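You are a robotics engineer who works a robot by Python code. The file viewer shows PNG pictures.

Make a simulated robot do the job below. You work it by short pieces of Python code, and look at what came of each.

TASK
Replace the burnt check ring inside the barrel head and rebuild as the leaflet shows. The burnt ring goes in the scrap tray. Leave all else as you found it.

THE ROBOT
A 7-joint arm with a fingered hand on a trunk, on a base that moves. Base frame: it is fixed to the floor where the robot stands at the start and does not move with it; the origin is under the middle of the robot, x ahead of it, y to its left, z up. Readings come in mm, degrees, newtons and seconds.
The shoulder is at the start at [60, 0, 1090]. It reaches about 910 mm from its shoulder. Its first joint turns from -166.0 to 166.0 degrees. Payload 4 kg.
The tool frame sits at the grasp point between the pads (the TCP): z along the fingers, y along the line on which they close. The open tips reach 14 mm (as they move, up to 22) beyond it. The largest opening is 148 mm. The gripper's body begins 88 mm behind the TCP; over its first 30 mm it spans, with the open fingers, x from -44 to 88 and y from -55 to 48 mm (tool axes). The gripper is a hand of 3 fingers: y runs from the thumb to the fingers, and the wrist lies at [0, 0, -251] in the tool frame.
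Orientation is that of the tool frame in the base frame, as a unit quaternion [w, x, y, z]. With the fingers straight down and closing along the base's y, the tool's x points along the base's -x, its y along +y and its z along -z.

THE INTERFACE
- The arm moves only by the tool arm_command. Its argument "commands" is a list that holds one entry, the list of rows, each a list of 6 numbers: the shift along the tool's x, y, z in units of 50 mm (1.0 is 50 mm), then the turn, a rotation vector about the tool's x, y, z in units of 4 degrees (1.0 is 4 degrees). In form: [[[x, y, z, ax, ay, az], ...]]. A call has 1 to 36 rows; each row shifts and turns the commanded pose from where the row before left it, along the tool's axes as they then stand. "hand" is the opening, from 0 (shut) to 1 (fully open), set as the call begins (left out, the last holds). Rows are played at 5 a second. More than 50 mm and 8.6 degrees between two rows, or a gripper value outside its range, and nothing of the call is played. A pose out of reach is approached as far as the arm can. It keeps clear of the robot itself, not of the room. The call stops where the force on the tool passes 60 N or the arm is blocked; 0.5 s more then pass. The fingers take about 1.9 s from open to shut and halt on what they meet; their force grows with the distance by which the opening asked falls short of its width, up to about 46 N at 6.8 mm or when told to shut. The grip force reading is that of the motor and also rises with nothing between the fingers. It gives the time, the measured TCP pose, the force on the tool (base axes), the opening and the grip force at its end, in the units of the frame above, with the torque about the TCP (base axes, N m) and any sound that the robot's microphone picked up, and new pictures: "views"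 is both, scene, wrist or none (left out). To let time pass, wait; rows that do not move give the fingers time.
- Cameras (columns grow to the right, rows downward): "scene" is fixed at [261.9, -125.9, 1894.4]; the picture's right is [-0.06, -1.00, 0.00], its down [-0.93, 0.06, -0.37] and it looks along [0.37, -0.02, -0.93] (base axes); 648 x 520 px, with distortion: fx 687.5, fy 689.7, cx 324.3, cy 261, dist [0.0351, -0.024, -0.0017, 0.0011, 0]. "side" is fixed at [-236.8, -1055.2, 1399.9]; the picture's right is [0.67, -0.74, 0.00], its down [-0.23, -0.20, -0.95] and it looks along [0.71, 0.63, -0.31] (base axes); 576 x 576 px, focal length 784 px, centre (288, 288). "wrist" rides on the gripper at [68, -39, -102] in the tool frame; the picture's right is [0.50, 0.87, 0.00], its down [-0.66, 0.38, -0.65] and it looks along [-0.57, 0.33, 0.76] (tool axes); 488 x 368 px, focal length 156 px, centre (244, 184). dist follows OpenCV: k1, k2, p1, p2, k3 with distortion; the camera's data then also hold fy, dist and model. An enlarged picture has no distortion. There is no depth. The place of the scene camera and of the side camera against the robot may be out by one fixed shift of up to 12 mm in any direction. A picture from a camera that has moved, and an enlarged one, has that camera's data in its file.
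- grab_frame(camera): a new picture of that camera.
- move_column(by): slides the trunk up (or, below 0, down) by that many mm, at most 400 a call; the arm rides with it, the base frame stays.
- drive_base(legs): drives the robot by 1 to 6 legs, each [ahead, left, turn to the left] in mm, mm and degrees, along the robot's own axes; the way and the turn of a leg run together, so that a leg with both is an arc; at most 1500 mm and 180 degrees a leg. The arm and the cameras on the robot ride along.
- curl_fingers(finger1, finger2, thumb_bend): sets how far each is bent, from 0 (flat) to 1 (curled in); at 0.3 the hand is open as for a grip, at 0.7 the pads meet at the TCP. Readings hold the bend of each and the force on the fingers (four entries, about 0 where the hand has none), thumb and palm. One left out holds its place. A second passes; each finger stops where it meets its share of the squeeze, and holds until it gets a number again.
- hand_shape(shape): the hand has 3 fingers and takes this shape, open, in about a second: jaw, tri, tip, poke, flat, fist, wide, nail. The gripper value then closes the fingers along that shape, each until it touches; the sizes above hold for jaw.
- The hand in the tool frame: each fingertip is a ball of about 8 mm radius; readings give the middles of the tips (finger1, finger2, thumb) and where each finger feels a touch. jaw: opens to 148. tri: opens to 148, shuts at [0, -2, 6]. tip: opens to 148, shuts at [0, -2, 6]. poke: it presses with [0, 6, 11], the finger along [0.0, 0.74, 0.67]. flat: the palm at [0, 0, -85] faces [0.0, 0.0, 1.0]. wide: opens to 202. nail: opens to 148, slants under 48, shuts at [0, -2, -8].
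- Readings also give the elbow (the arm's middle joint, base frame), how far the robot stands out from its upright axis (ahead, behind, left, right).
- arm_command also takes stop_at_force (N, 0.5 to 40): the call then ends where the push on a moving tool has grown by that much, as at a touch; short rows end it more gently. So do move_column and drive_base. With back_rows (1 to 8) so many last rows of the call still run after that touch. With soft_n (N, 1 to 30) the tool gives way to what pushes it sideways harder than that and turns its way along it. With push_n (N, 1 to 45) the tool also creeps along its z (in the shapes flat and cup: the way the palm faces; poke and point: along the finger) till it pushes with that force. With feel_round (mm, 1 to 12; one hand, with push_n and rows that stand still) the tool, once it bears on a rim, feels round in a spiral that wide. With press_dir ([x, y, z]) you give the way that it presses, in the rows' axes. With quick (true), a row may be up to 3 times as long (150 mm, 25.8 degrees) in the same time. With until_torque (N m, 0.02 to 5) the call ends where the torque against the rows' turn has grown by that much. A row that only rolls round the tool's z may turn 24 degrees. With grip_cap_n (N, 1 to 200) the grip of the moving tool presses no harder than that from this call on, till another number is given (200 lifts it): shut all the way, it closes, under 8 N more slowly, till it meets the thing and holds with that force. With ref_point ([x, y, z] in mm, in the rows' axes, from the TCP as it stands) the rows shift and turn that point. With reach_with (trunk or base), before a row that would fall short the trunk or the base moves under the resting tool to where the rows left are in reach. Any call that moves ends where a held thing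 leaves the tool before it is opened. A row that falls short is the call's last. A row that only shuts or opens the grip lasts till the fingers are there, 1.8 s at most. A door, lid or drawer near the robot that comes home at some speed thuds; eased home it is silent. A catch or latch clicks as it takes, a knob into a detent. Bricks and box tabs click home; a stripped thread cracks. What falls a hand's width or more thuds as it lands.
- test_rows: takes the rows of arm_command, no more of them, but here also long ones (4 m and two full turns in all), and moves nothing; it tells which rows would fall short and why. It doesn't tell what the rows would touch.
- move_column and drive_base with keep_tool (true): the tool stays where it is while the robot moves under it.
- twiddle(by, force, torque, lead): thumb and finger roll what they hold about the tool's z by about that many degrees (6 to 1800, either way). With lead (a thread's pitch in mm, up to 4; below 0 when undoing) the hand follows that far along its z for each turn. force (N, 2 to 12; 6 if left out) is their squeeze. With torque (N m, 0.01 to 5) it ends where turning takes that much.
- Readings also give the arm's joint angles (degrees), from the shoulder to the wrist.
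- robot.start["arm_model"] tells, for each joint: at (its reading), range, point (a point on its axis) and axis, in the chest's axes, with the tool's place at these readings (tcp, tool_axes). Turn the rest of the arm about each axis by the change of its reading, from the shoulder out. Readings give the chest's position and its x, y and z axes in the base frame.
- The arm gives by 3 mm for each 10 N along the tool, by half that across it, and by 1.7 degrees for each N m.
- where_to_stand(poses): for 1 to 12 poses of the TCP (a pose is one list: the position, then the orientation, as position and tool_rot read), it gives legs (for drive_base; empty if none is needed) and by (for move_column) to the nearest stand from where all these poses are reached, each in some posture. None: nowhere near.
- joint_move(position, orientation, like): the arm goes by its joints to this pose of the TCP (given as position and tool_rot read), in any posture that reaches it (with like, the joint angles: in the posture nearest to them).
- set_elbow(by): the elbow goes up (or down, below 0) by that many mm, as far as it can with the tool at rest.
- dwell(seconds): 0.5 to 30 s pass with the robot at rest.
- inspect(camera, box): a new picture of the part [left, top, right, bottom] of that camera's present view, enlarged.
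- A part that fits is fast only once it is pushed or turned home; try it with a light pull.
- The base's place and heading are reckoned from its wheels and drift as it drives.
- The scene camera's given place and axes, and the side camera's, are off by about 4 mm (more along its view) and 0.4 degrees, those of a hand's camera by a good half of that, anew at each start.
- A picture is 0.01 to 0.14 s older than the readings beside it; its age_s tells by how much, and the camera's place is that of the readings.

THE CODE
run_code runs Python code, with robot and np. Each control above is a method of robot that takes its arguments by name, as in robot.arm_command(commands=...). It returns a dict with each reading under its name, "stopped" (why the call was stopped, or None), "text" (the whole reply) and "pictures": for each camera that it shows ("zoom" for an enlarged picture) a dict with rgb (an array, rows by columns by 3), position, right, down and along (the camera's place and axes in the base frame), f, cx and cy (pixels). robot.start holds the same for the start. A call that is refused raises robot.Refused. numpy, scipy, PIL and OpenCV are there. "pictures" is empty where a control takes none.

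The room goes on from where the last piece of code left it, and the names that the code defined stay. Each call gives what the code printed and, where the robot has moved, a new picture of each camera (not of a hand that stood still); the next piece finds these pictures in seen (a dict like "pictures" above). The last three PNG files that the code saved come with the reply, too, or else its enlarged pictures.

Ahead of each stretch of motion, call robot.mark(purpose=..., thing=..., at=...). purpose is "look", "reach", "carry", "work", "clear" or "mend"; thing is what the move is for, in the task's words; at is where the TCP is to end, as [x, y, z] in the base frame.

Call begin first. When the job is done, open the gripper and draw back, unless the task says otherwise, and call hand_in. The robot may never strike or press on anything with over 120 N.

Request:
begin()

```text
The code runs in /workdir/runs/start0.
time_s: 0.0
position: [270.4, -289.1, 1150.1]
tool_rot: [0.0, 0.0, 1.0, 0.001]
wrist_force: [-0.2, 0.1, 0.6]
torque: [0.02, -0.03, 0.01]
width: 148.2
gripper_force: 0.1
shape: jaw
bend: [0.3, 0.3, 0.3]
finger forces: [0.1, 0.0, 0.0, 0.0, 0.0, 0.0]
fingertips: [[71.9, 41.8, 6.5], [-71.1, 41.0, 6.5], [0.8, -81.9, 5.5]]
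joint angles: [-38.7, -12.2, -82.1, 101.5, -12.3, 80.4, -131.2]
elbow: [30.9, -73.3, 1419.8]
trunk travel left (down, up): [-525.0, 65.0]
robot x, y, heading: [1.5, -0.2, -0.2]
stands out: [353.0, 285.0, 325.0, 380.0]
chest position: [0.8, -0.3, 1088.1]
chest axes: [[1.0, 0.0, 0.0], [0.0, 1.0, 0.0], [0.0, 0.0, 1.0]]
at 0 s; pictures: scene, wrist, side
```

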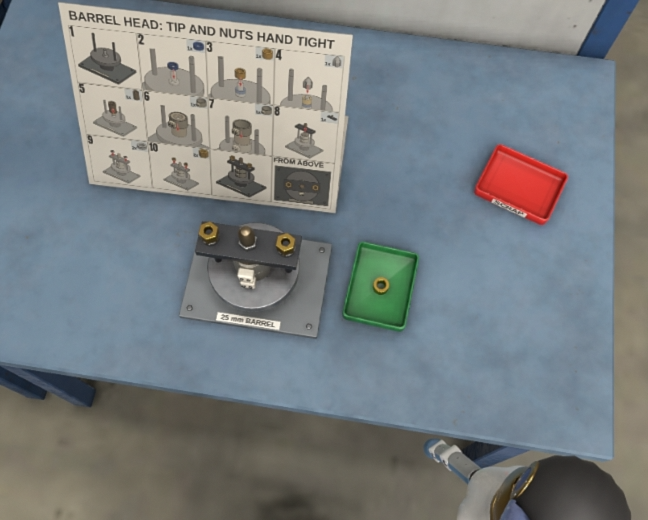

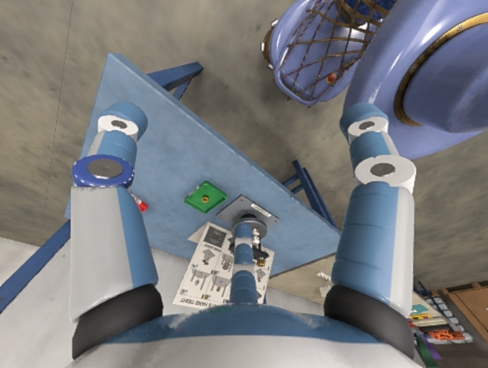

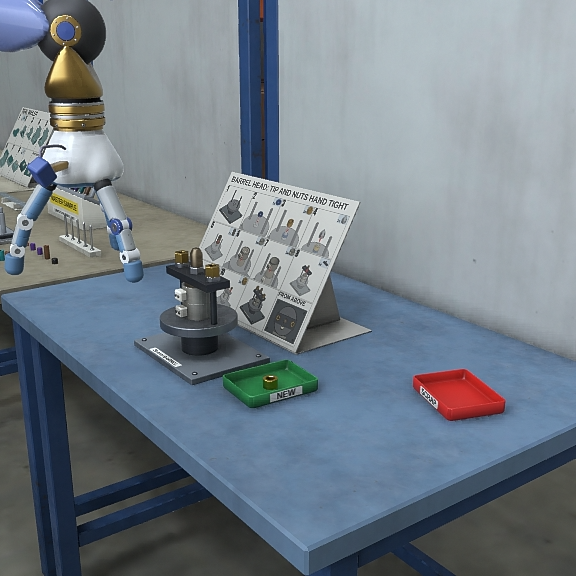

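```python
from PIL import Image
import cv2, json
def zoom(cam, box, name=None):
    r = robot.inspect(camera=cam, box=box)
    p = r['pictures']['zoom']
    if name: Image.fromarray(p['rgb']).save(name)
    return p
p=zoom('scene',[55,0,205,110],'a.png')
print(p['rgb'].shape, {k:v for k,v in p.items() if k!='rgb'})
p=zoom('scene',[200,20,355,130],'b.png')
p=zoom('scene',[75,90,225,200],'c.png')
print(robot.start.keys())
print(robot.start['arm_model'])
```

```text
(520, 648, 3) {'position': array([ 261.9, -125.9, 1894.4]), 'right': array([-0.0642, -0.9979,  0.    ]), 'down': array([-0.9282,  0.0597, -0.3673]), 'along': array([ 0.3665, -0.0236, -0.9301]), 'f': 2986.8, 'cx': 1163.7, 'cy': 1130.5, 'age_s': 0.022}
dict_keys(['stopped', 'text', 'time_s', 'position', 'tool_rot', 'wrist_force', 'torque', 'width', 'gripper_force', 'shape', 'bend', 'finger forces', 'fingertips', 'joint angles', 'elbow', 'trunk travel left (down, up)', 'robot x, y, heading', 'stands out', 'chest position', 'chest axes', 'pictures', 'arm_model'])
{'at': [-38.7, -12.2, -82.11, 101.47, -12.26, 80.43, -131.15], 'range': [[-164.0, 164.0], [-84.0, 118.0], [-147.0, 147.0], [2.0, 147.0], [-164.0, 164.0], [-115.0, 115.0], [-172.0, 172.0]], 'point': [[60.0, 0.0, -161.7], [60.0, 0.0, 0.2], [43.4, -13.3, 98.9], [31.0, -69.6, 330.3], [107.2, -146.5, 348.3], [270.4, -289.3, 311.7], [270.4, -289.3, 241.7]], 'axis': [[0.0, 0.0, -1.0], [-0.6253, 0.7804, 0.0], [-0.1648, -0.1321, 0.9774], [0.6698, 0.7125, 0.2092], [0.7424, -0.6491, -0.1661], [0.6582, 0.7528, -0.0001], [0.0001, -0.0003, -1.0]], 'slides': [False, False, False, False, False, False, False], 'tcp': [270.4, -289.3, 61.1], 'tool_axes': [[-1.0, 0.0002, -0.0001], [0.0002, 1.0, -0.0003], [0.0001, -0.0003, -1.0]]}
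at 0 s; pictures: a.png, b.png, c.png
```

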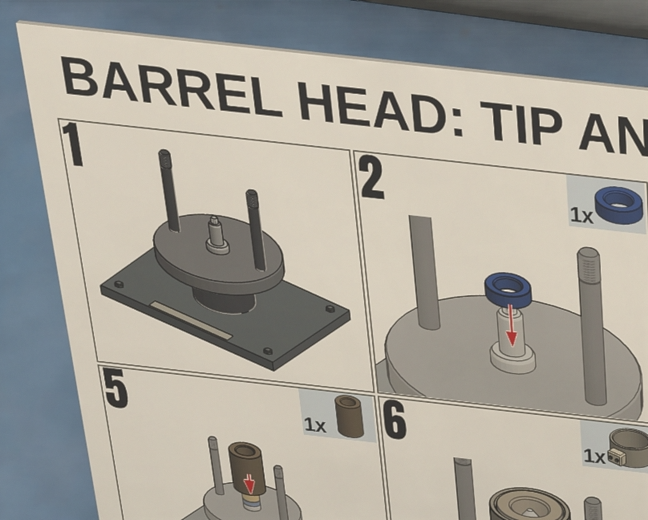

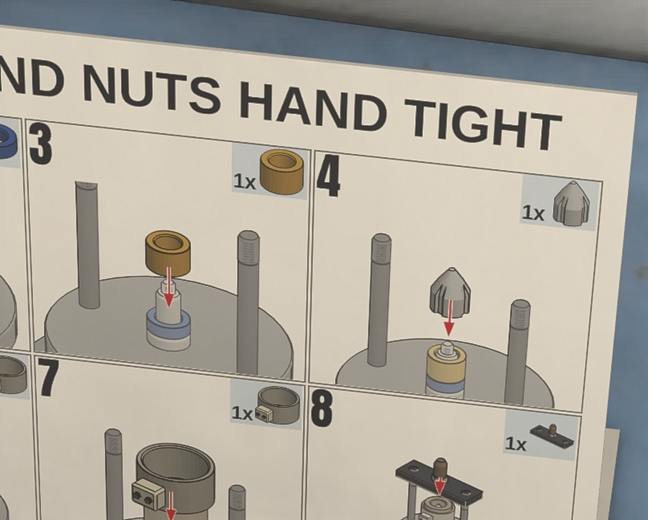

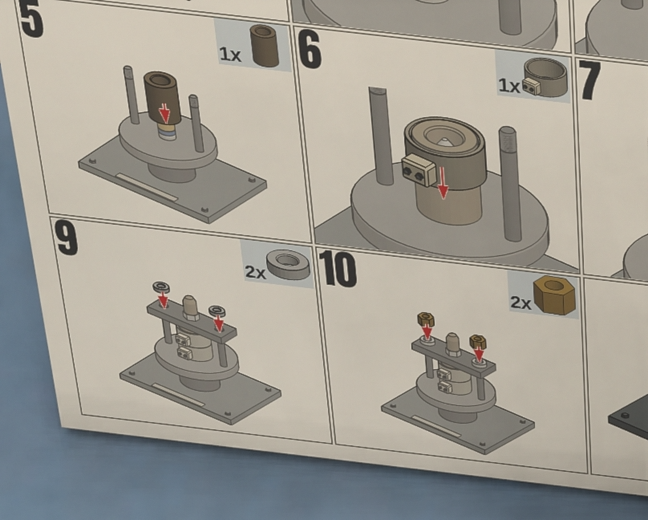

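```python
p=zoom('scene',[205,95,345,215],'a.png')
p=zoom('scene',[190,205,310,315],'b.png')
p=zoom('side',[150,240,250,360],'c.png')
```

```text
at 0 s; pictures: a.png, b.png, c.png
```

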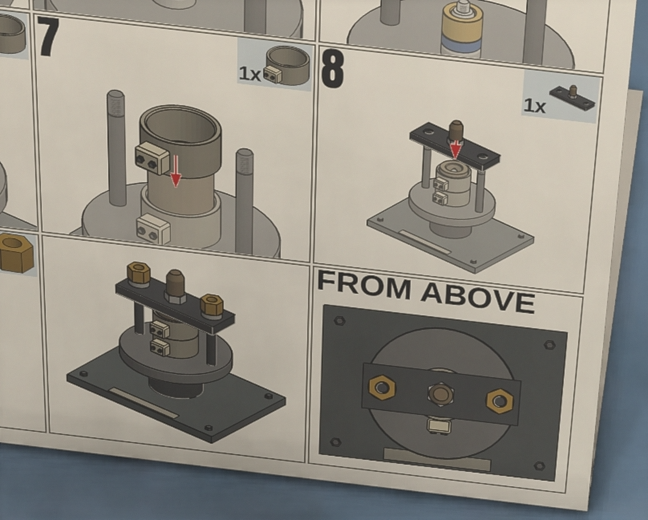

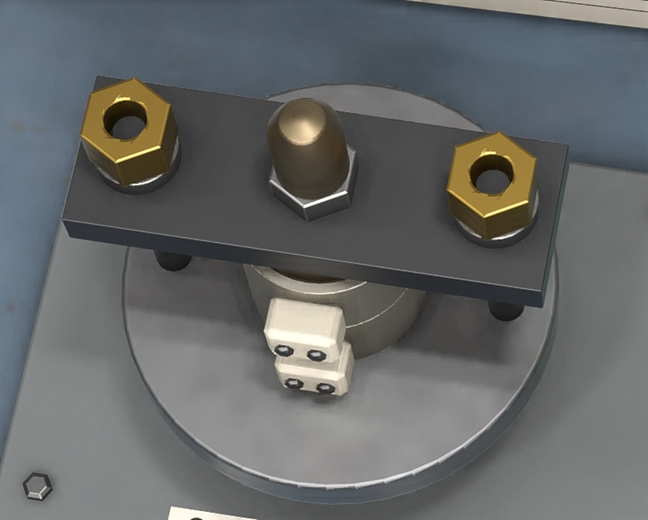

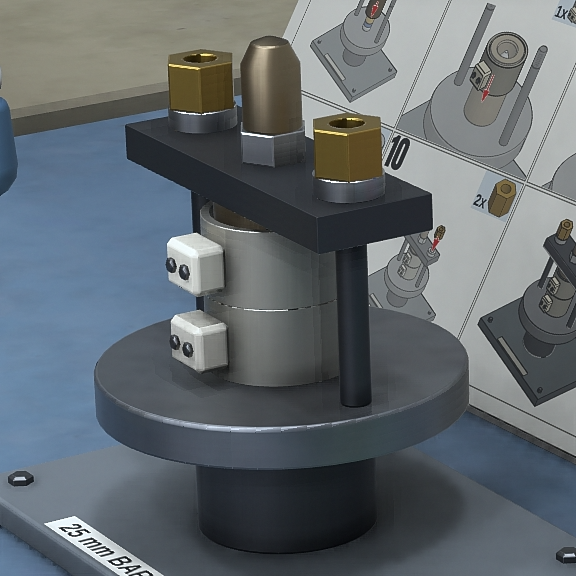

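```python
p=zoom('scene',[70,20,145,85],'a.png')
p=zoom('scene',[138,30,213,95],'b.png')
p=zoom('scene',[205,38,280,103],'c.png')
```

```text
at 0 s; pictures: a.png, b.png, c.png
```

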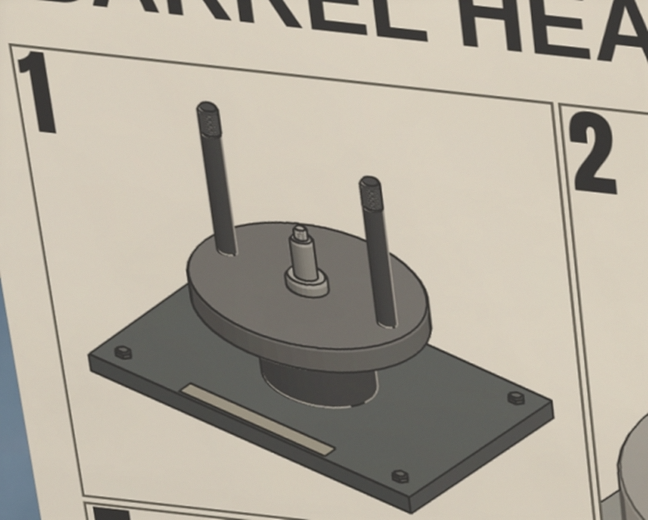

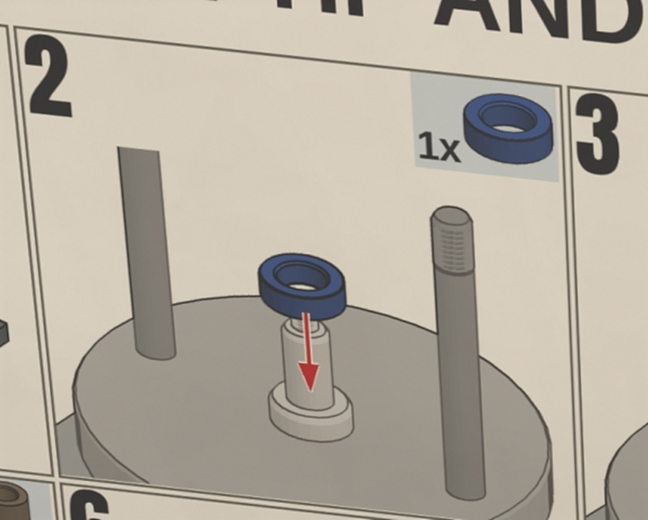

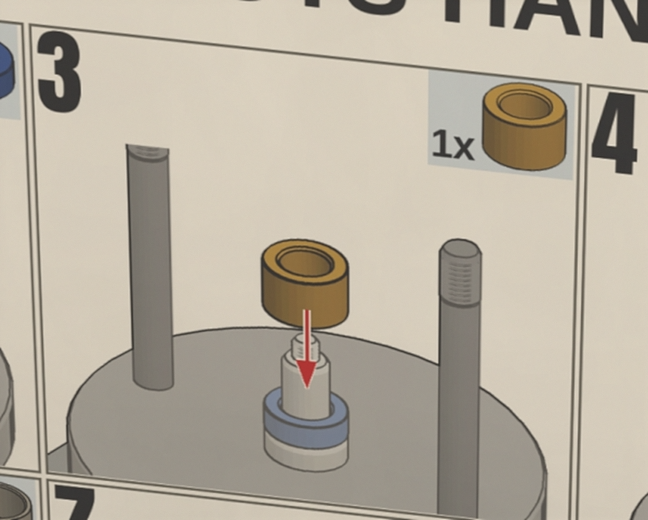

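```python
p=zoom('scene',[272,45,347,115],'a.png')
p=zoom('scene',[75,80,150,145],'b.png')
p=zoom('scene',[140,88,215,153],'c.png')
```

```text
at 0 s; pictures: a.png, b.png, c.png
```

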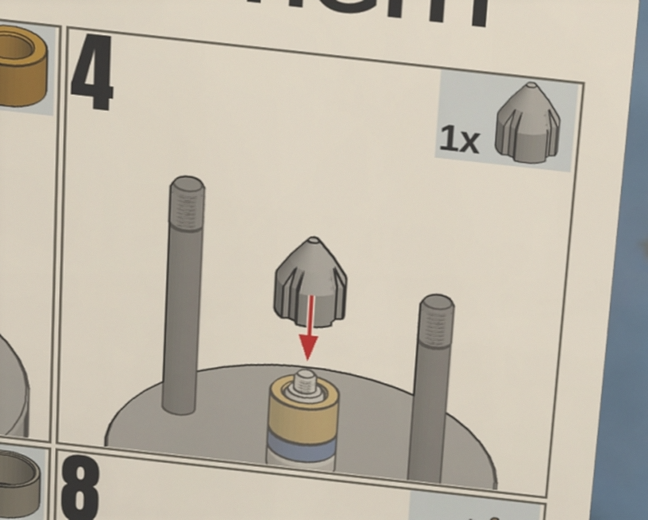

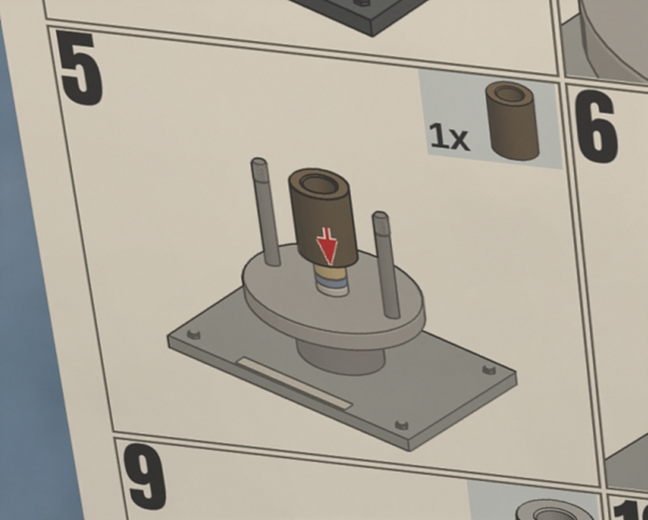

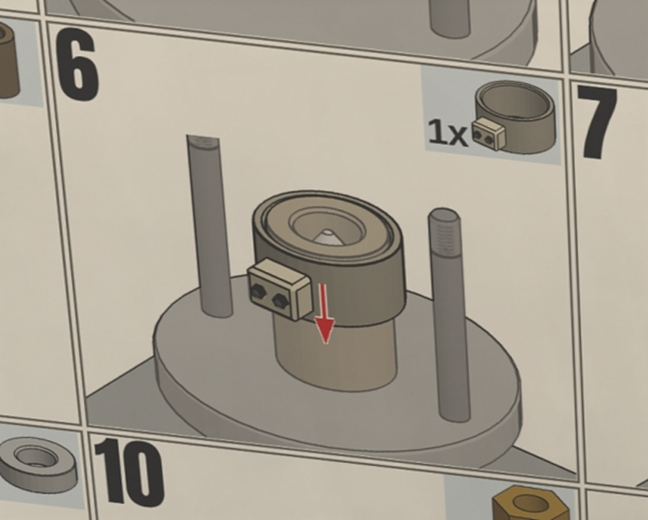

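```python
p=zoom('scene',[335,235,430,335],'a.png')
p=zoom('side',[215,340,325,420],'b.png')
p=zoom('side',[190,170,370,360],'c.png')
```

```text
at 0 s; pictures: a.png, b.png, c.png
```

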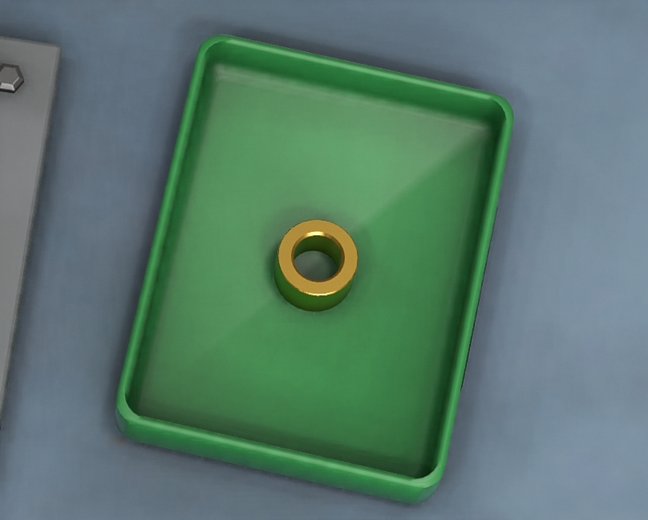

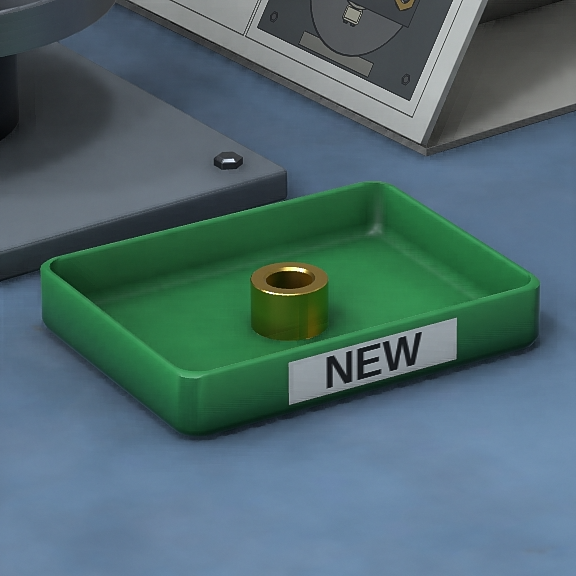

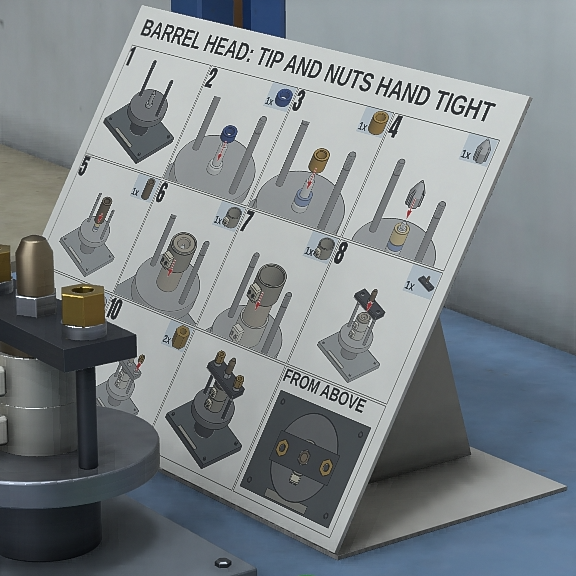

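```python
def ray(p,u,v):
    d = p['along'] + p['right']*(u-p['cx'])/p['f'] + p['down']*(v-p['cy'])/p.get('fy',p['f'])
    return np.array(p['position'],float), d/np.linalg.norm(d)
def tri(*rays):
    A=np.zeros((3,3)); b=np.zeros(3)
    for o,d in rays:
        M=np.eye(3)-np.outer(d,d); A+=M; b+=M@o
    x=np.linalg.solve(A,b)
    return x, [np.linalg.norm(np.cross(x-o,d)) for o,d in rays]
def onz(p,u,v,z):
    o,d=ray(p,u,v); return o+d*(z-o[2])/d[2]
def proj(p,X):
    r=np.array(X,float)-p['position']; z=r@p['along']
    return np.array([p['cx']+p['f']*(r@p['right'])/z, p['cy']+p.get('fy',p['f'])*(r@p['down'])/z])
def save(p,name,scale=1):
    im=Image.fromarray(p['rgb'])
    if scale!=1: im=im.resize((int(im.width*scale),int(im.height*scale)),Image.BICUBIC)
    im.save(name)
S0=zoom('scene',[193,210,301,297]); D0=zoom('side',[152,240,248,336])
save(S0,'a.png',2); save(D0,'b.png',2)
print(S0['f'],D0['f'])
np.set_printoptions(precision=2,suppress=True)
```

```text
4118.7 4706.3
at 0 s; pictures: a.png, b.png
```

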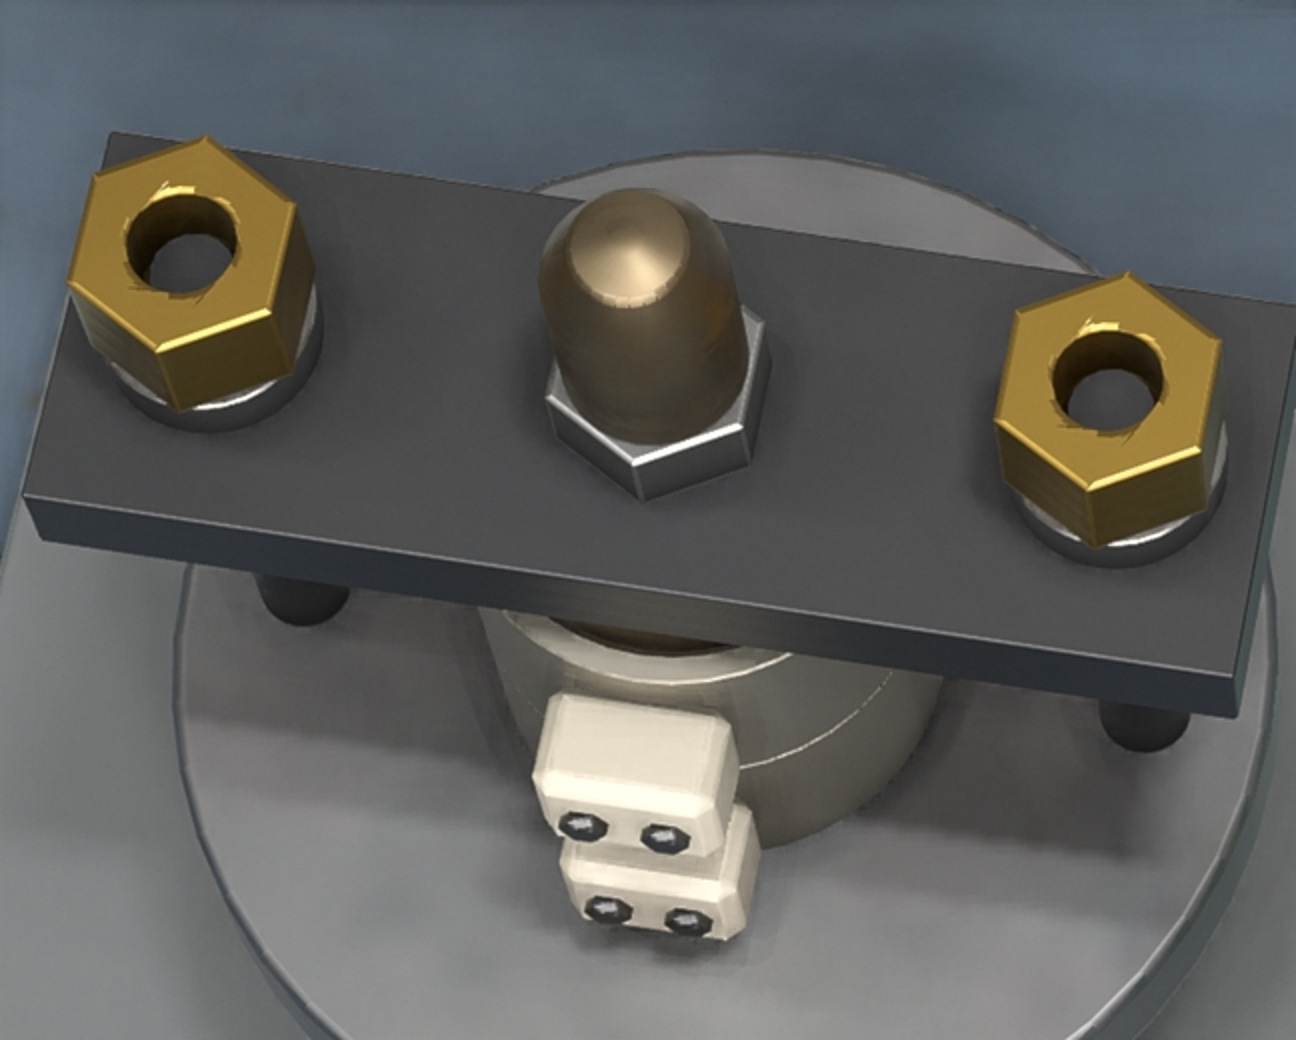

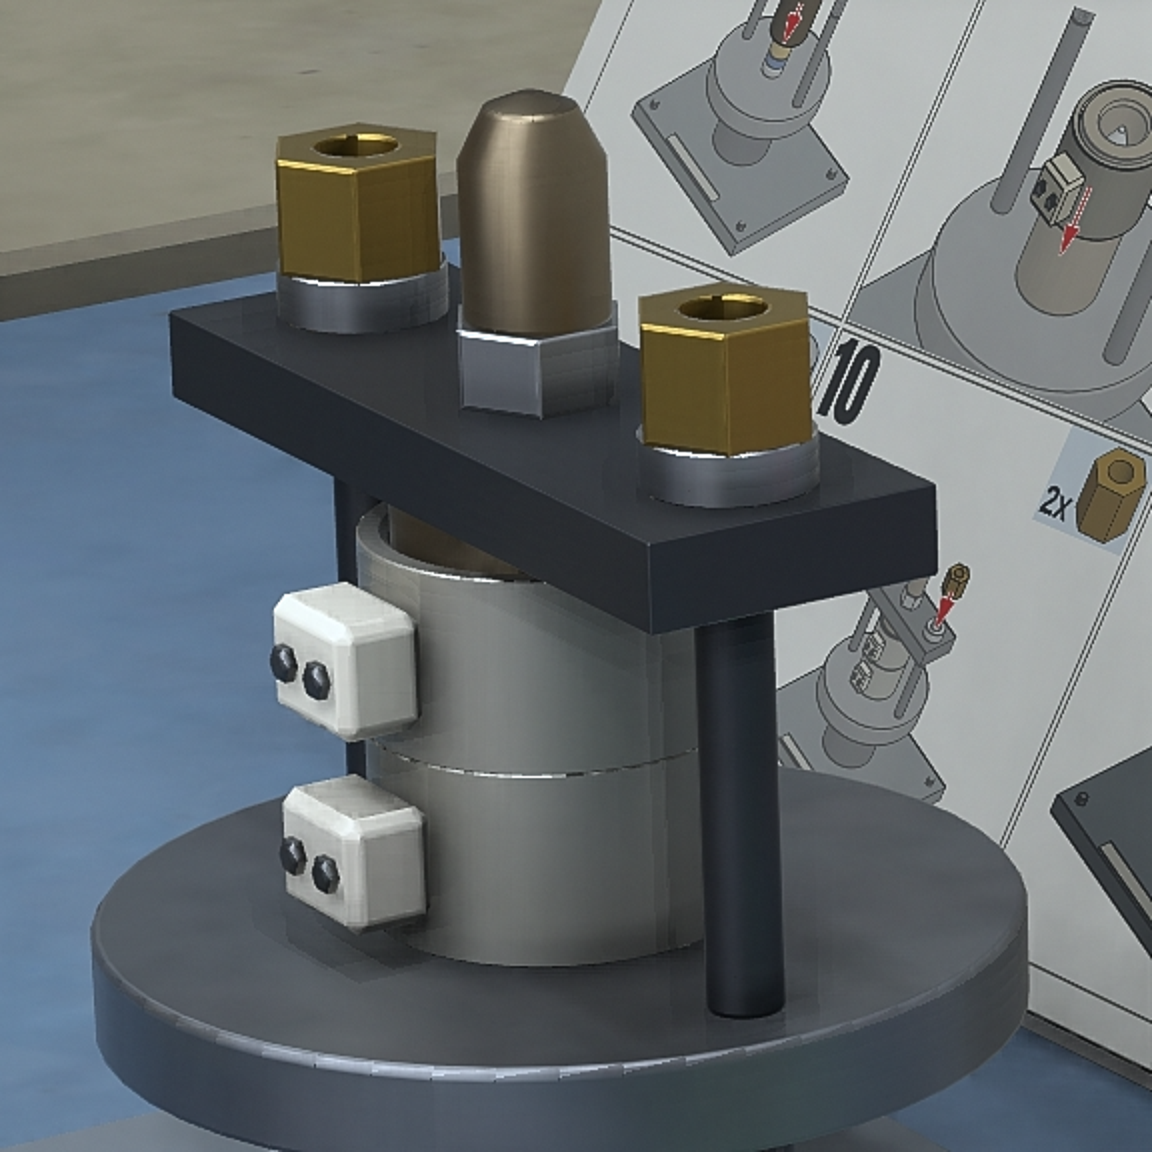

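```python
def T2(a,b,P=S0,Q=D0,s=2):
    return tri(ray(P,a[0]/s,a[1]/s),ray(Q,b[0]/s,b[1]/s))
pts={'nutL':((182,244),(357,146)),'nutR':((1108,380),(723,307)),'noz':((630,245),(531,91)),
'flFL':((24,495),(170,313)),'flFR':((1233,676),(650,545)),'flBR':((1300,304),(936,484)),'flFRb':((1238,717),(652,633)),
'nutRc':((1090,487),(641,326)),'nutRc2':((1199,448),(725,337)),'scr1':((583,826),(283,662)),'scr2':((665,838),(316,680)),'scr3':((608,910),(292,855)),'scr4':((689,921),(325,873))}
for k,(a,b) in pts.items(): print(k,*T2(a,b))
p=zoom('side',[0,170,160,330],'a.png')
p=zoom('scene',[400,420,520,520],'b.png')
st=robot.start
for k,v in st['pictures'].items(): print(k,{a:b for a,b in v.items() if a!='rgb'})
```

```text
nutL [ 661.31    9.54 1023.18] [np.float64(0.492389547676887), np.float64(0.49238954767699916)]
nutR [ 637.5   -96.88 1023.46] [np.float64(0.8314767223629371), np.float64(0.8314767223630128)]
noz [ 648.84  -44.38 1043.75] [np.float64(0.8512547033547995), np.float64(0.8512547033547415)]
flFL [642.23  32.39 996.52] [np.float64(0.42904148792660285), np.float64(0.42904148792652447)]
flFR [ 610.78 -109.06  996.66] [np.float64(1.0997615151366638), np.float64(1.099761515136695)]
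flBR [ 657.25 -119.21  997.03] [np.float64(0.8551857383223568), np.float64(0.8551857383224274)]
flFRb [ 610.56 -109.13  983.69] [np.float64(1.0801017555268906), np.float64(1.0801017555270522)]
nutRc [ 624.39  -94.15 1023.03] [np.float64(0.6809166824154725), np.float64(0.6809166824155012)]
nutRc2 [ 628.58 -106.9  1022.94] [np.float64(0.8162686434565644), np.float64(0.816268643456757)]
scr1 [609.75 -29.16 961.91] [np.float64(0.8987716078895439), np.float64(0.8987716078895086)]
scr2 [607.64 -38.99 961.83] [np.float64(0.9283993026810091), np.float64(0.9283993026809223)]
scr3 [609.82 -28.93 931.65] [np.float64(1.0010175632284077), np.float64(1.001017563228578)]
scr4 [607.68 -38.91 931.77] [np.float64(0.9867544213298801), np.float64(0.986754421329888)]
scene {'position': array([ 261.9, -125.9, 1894.4]), 'right': array([-0.06, -1.  ,  0.  ]), 'down': array([-0.93,  0.06, -0.37]), 'along': array([ 0.37, -0.02, -0.93]), 'f': 687.5, 'cx': 324.3, 'cy': 261.0, 'fy': 689.7, 'dist': array([ 0.04, -0.02, -0.  ,  0.  ,  0.  ]), 'model': 'radial', 'age_s': 0.022}
wrist {'position': array([ 203.3, -328.6, 1251.4]), 'right': array([-0.5 ,  0.87,  0.  ]), 'down': array([0.66, 0.38, 0.65]), 'along': array([ 0.57,  0.33, -0.76]), 'f': 156.3, 'cx': 244.0, 'cy': 184.0, 'age_s': 0.046}
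side {'position': array([ -236.8, -1055.2,  1399.9]), 'right': array([ 0.67, -0.74,  0.  ]), 'down': array([-0.23, -0.2 , -0.95]), 'along': array([ 0.71,  0.63, -0.31]), 'f': 784.4, 'cx': 288.0, 'cy': 288.0, 'age_s': 0.05}
at 0 s; pictures: a.png, b.png
```

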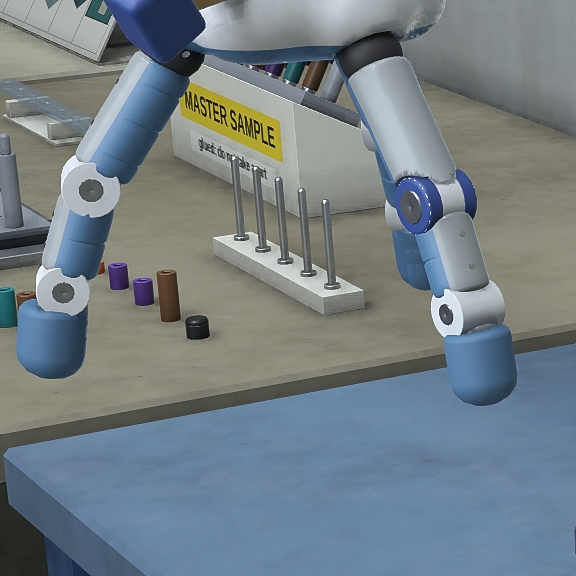

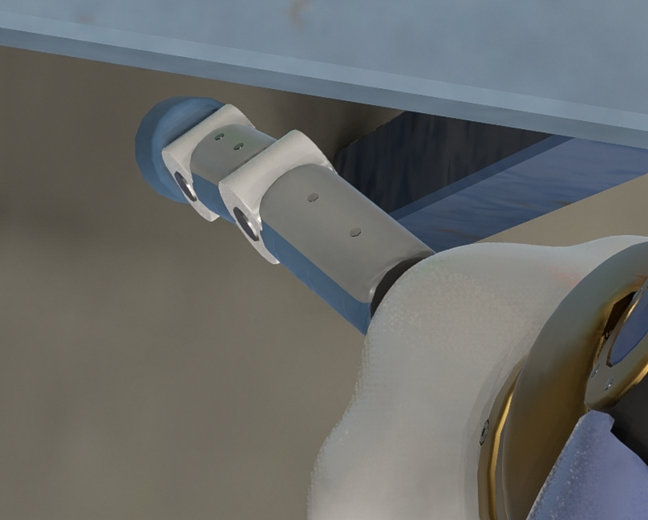

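```python
from scipy.spatial.transform import Rotation as Rot
def Rq(q): return Rot.from_quat([q[1],q[2],q[3],q[0]]).as_matrix()
def qR(R):
    q=Rot.from_matrix(R).as_quat(); return [float(q[3]),float(q[0]),float(q[1]),float(q[2])]
SF=zoom('scene',[0,0,648,520]); DF=zoom('side',[0,0,576,576])
save(SF,'a.png',2); save(DF,'b.png',2)
H=zoom('side',[0,170,160,330]); H2=zoom('scene',[400,420,520,520])
R=Rq(st['tool_rot']); P=np.array(st['position'])
im=H['rgb'].copy()
for t in st['fingertips']:
    X=P+R@np.array(t); print(X, proj(H,X), proj(H2,X))
```

```text
[ 198.5  -247.29 1143.68] [ 60.05 358.  ] [281.88 909.99]
[ 341.5  -248.09 1143.68] [429.27 272.9 ] [192.92 131.51]
[ 269.6  -370.99 1144.44] [480.36 382.91] [860.66 465.36]
at 0 s; pictures: a.png, b.png
```

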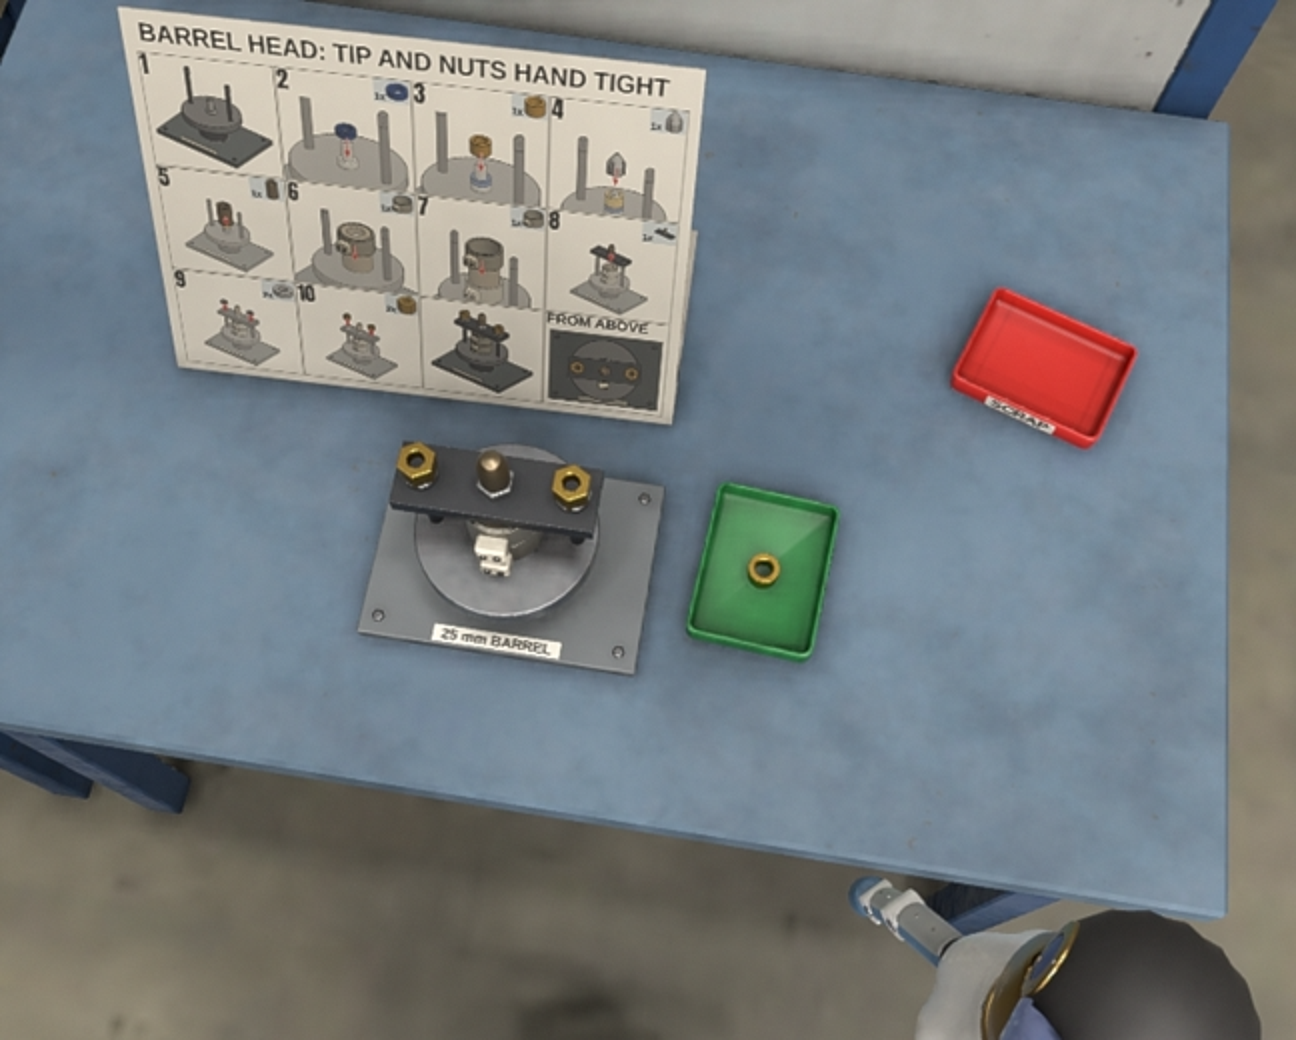

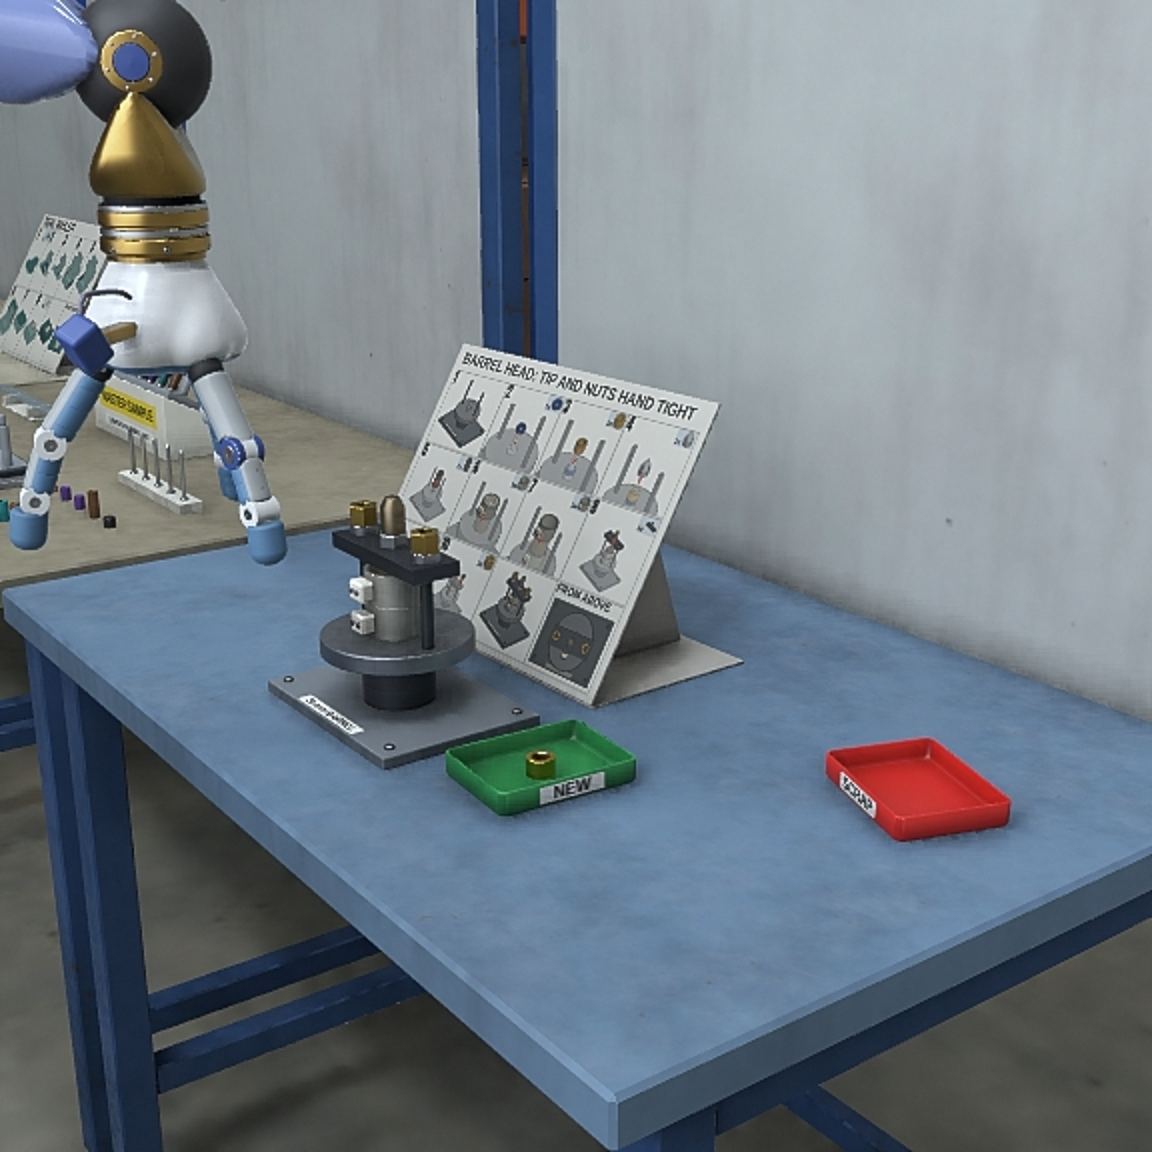

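```python
pts={'tabFR':((1226,912),(614,1100)),'plateFR':((634,671),(386,762)),'plateFL':((359,631),(268,685)),'plateBR':((664,487),(540,715)),
'leafBR':((672,423),(594,705)),'leafTR':((706,70),(720,403)),'leafTL':((118,8),(464,345)),'ring':((763,568),(541,757)),
'gFR':((806,657),(502,793)),'gFL':((688,632),(447,755)),'gBR':((838,508),(636,758)),'gBL':((724,484),(578,720)),
'rFL':((952,372),(826,754)),'rFR':((1095,440),(899,817)),'rBR':((1136,348),(1011,801)),'rBL':((1000,289),(930,739))}
for k,(a,b) in pts.items(): print(k,*T2(a,b,SF,DF))
for uv in [(0,725),(600,810),(1226,912),(1228,124),(720,62)]: print(uv,onz(SF,uv[0]/2,uv[1]/2,848))
G=zoom('scene',[330,240,438,327]); G2=zoom('side',[222,335,318,431])
save(G,'a.png',2); save(G2,'b.png',2)
```

```text
tabFR [ 343.51 -560.27  837.14] [np.float64(3.5062377362810944), np.float64(3.5062377362809816)]
plateFR [ 550.89 -133.53  847.86] [np.float64(2.079245951245709), np.float64(2.079245951245622)]
plateFL [596.2   82.06 846.48] [np.float64(0.3429244530812773), np.float64(0.3429244530812685)]
plateBR [ 703.24 -167.46  851.74] [np.float64(2.2010093742411856), np.float64(2.201009374241072)]
leafBR [ 763.63 -178.46  845.58] [np.float64(2.3275874744321743), np.float64(2.327587474431861)]
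leafTR [ 907.55 -207.32 1108.87] [np.float64(0.2665256898282636), np.float64(0.2665256898281884)]
leafTL [ 989.27  209.71 1106.31] [np.float64(1.721376113991896), np.float64(1.7213761139917856)]
ring [ 625.56 -241.    859.43] [np.float64(2.474822805233096), np.float64(2.474822805233165)]
gFR [ 550.91 -267.67  861.82] [np.float64(3.5958050132975807), np.float64(3.595805013297676)]
gFL [ 577.62 -178.1   858.24] [np.float64(3.2216720533090055), np.float64(3.221672053308881)]
gBR [ 671.15 -305.48  862.74] [np.float64(2.0482544959006694), np.float64(2.0482544959006526)]
gBL [ 698.9  -216.14  861.91] [np.float64(2.714162503085974), np.float64(2.714162503086004)]
rFL [ 787.34 -414.65  860.54] [np.float64(0.9186570199799253), np.float64(0.9186570199799414)]
rFR [ 717.43 -523.06  864.22] [np.float64(2.8293479839187228), np.float64(2.829347983918516)]
rBR [ 799.46 -572.94  863.98] [np.float64(2.452087266502656), np.float64(2.452087266502468)]
rBL [ 863.12 -467.07  863.99] [np.float64(1.89036995197475), np.float64(1.890369951974852)]
(0, 725) [537.64 356.12 848.  ]
(600, 810) [ 443.3  -100.43  848.  ]
(1226, 912) [ 339.94 -553.41  848.  ]
(1228, 124) [1030.   -706.74  848.  ]
(720, 62) [1129.96 -247.93  848.  ]
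at 0 s; pictures: a.png, b.png
```

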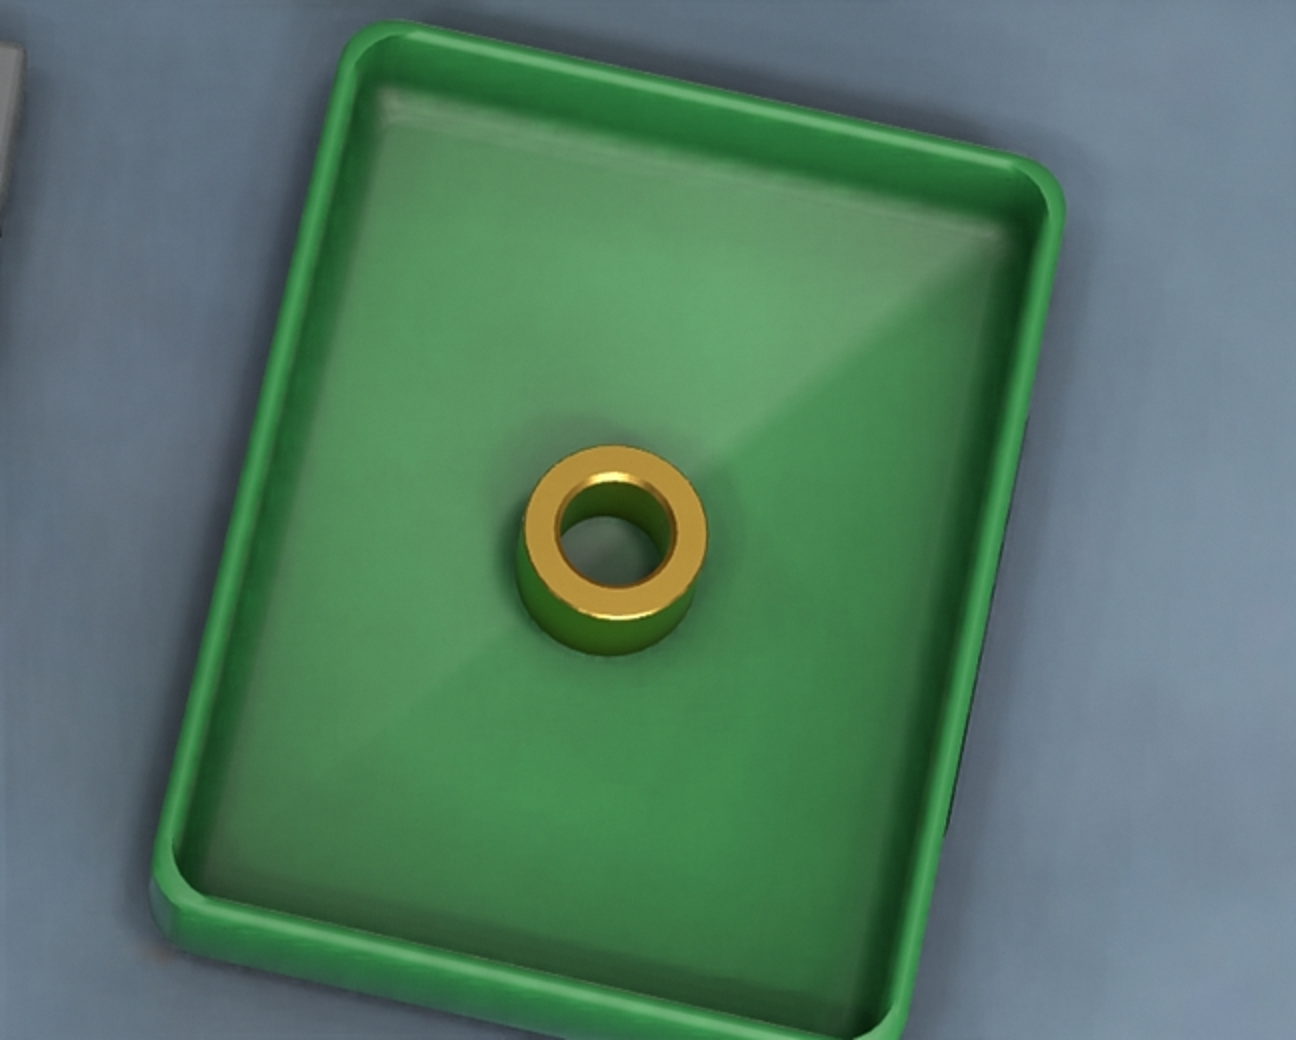

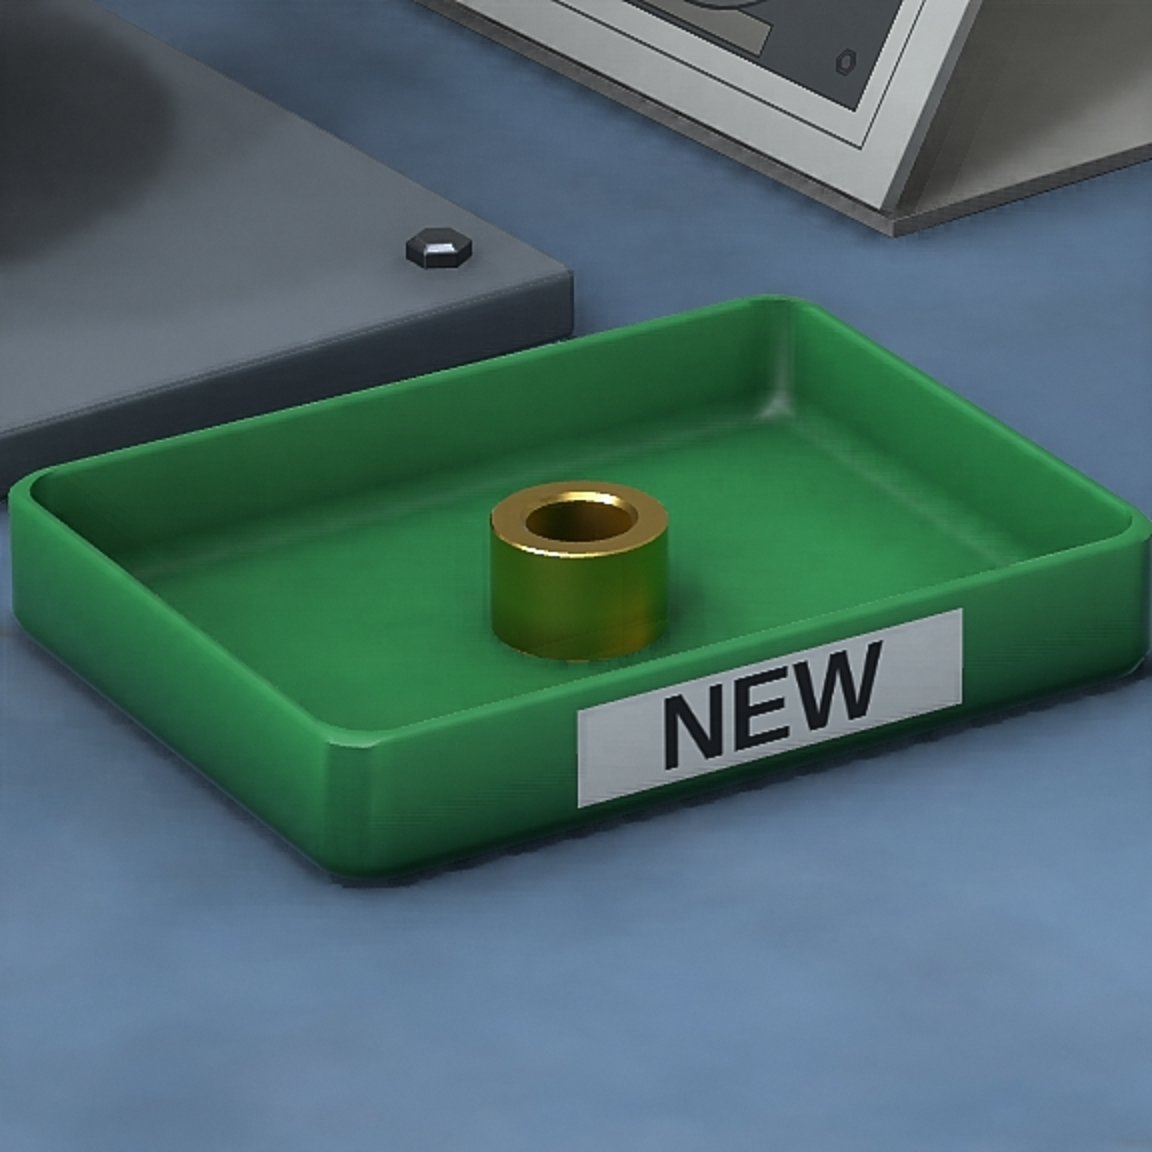

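```python
def Rdown(yaw):  # tool down; yaw about base z from the start orientation
    return Rot.from_euler('z',yaw,degrees=True).as_matrix()@np.diag([-1.,1,-1])
def pose(p,yaw=0): return [float(x) for x in p]+qR(Rdown(yaw))
for name,ps in {'head':[pose([661,10,1090]),pose([637,-97,1015]),pose([649,-44,935]),pose([625,-241,855])],
 'all':[pose([661,10,1090]),pose([637,-97,1015]),pose([649,-44,935]),pose([625,-241,855]),pose([785,-490,865])],
 'scrap':[pose([785,-490,865])]}.items():
    r=robot.where_to_stand(poses=ps); print(name,r['text'])
W=robot.grab_frame(camera='wrist')['pictures']['wrist']; save(W,'a.png',3)
am=st['arm_model']; pt=np.array(am['point']); print(np.linalg.norm(pt[3]-pt[1]),np.linalg.norm(pt[5]-pt[3]))
```

```text
head legs: [[150.0, 0.0, 0.0]]
by: 0.0
all legs: [[375.0, -150.0, 0.0]]
by: -200.0
scrap legs: [[375.0, -225.0, 0.0]]
by: -200.0
338.60178676433475 325.46337735603987
at 0 s; pictures: scene, wrist, side, a.png
```

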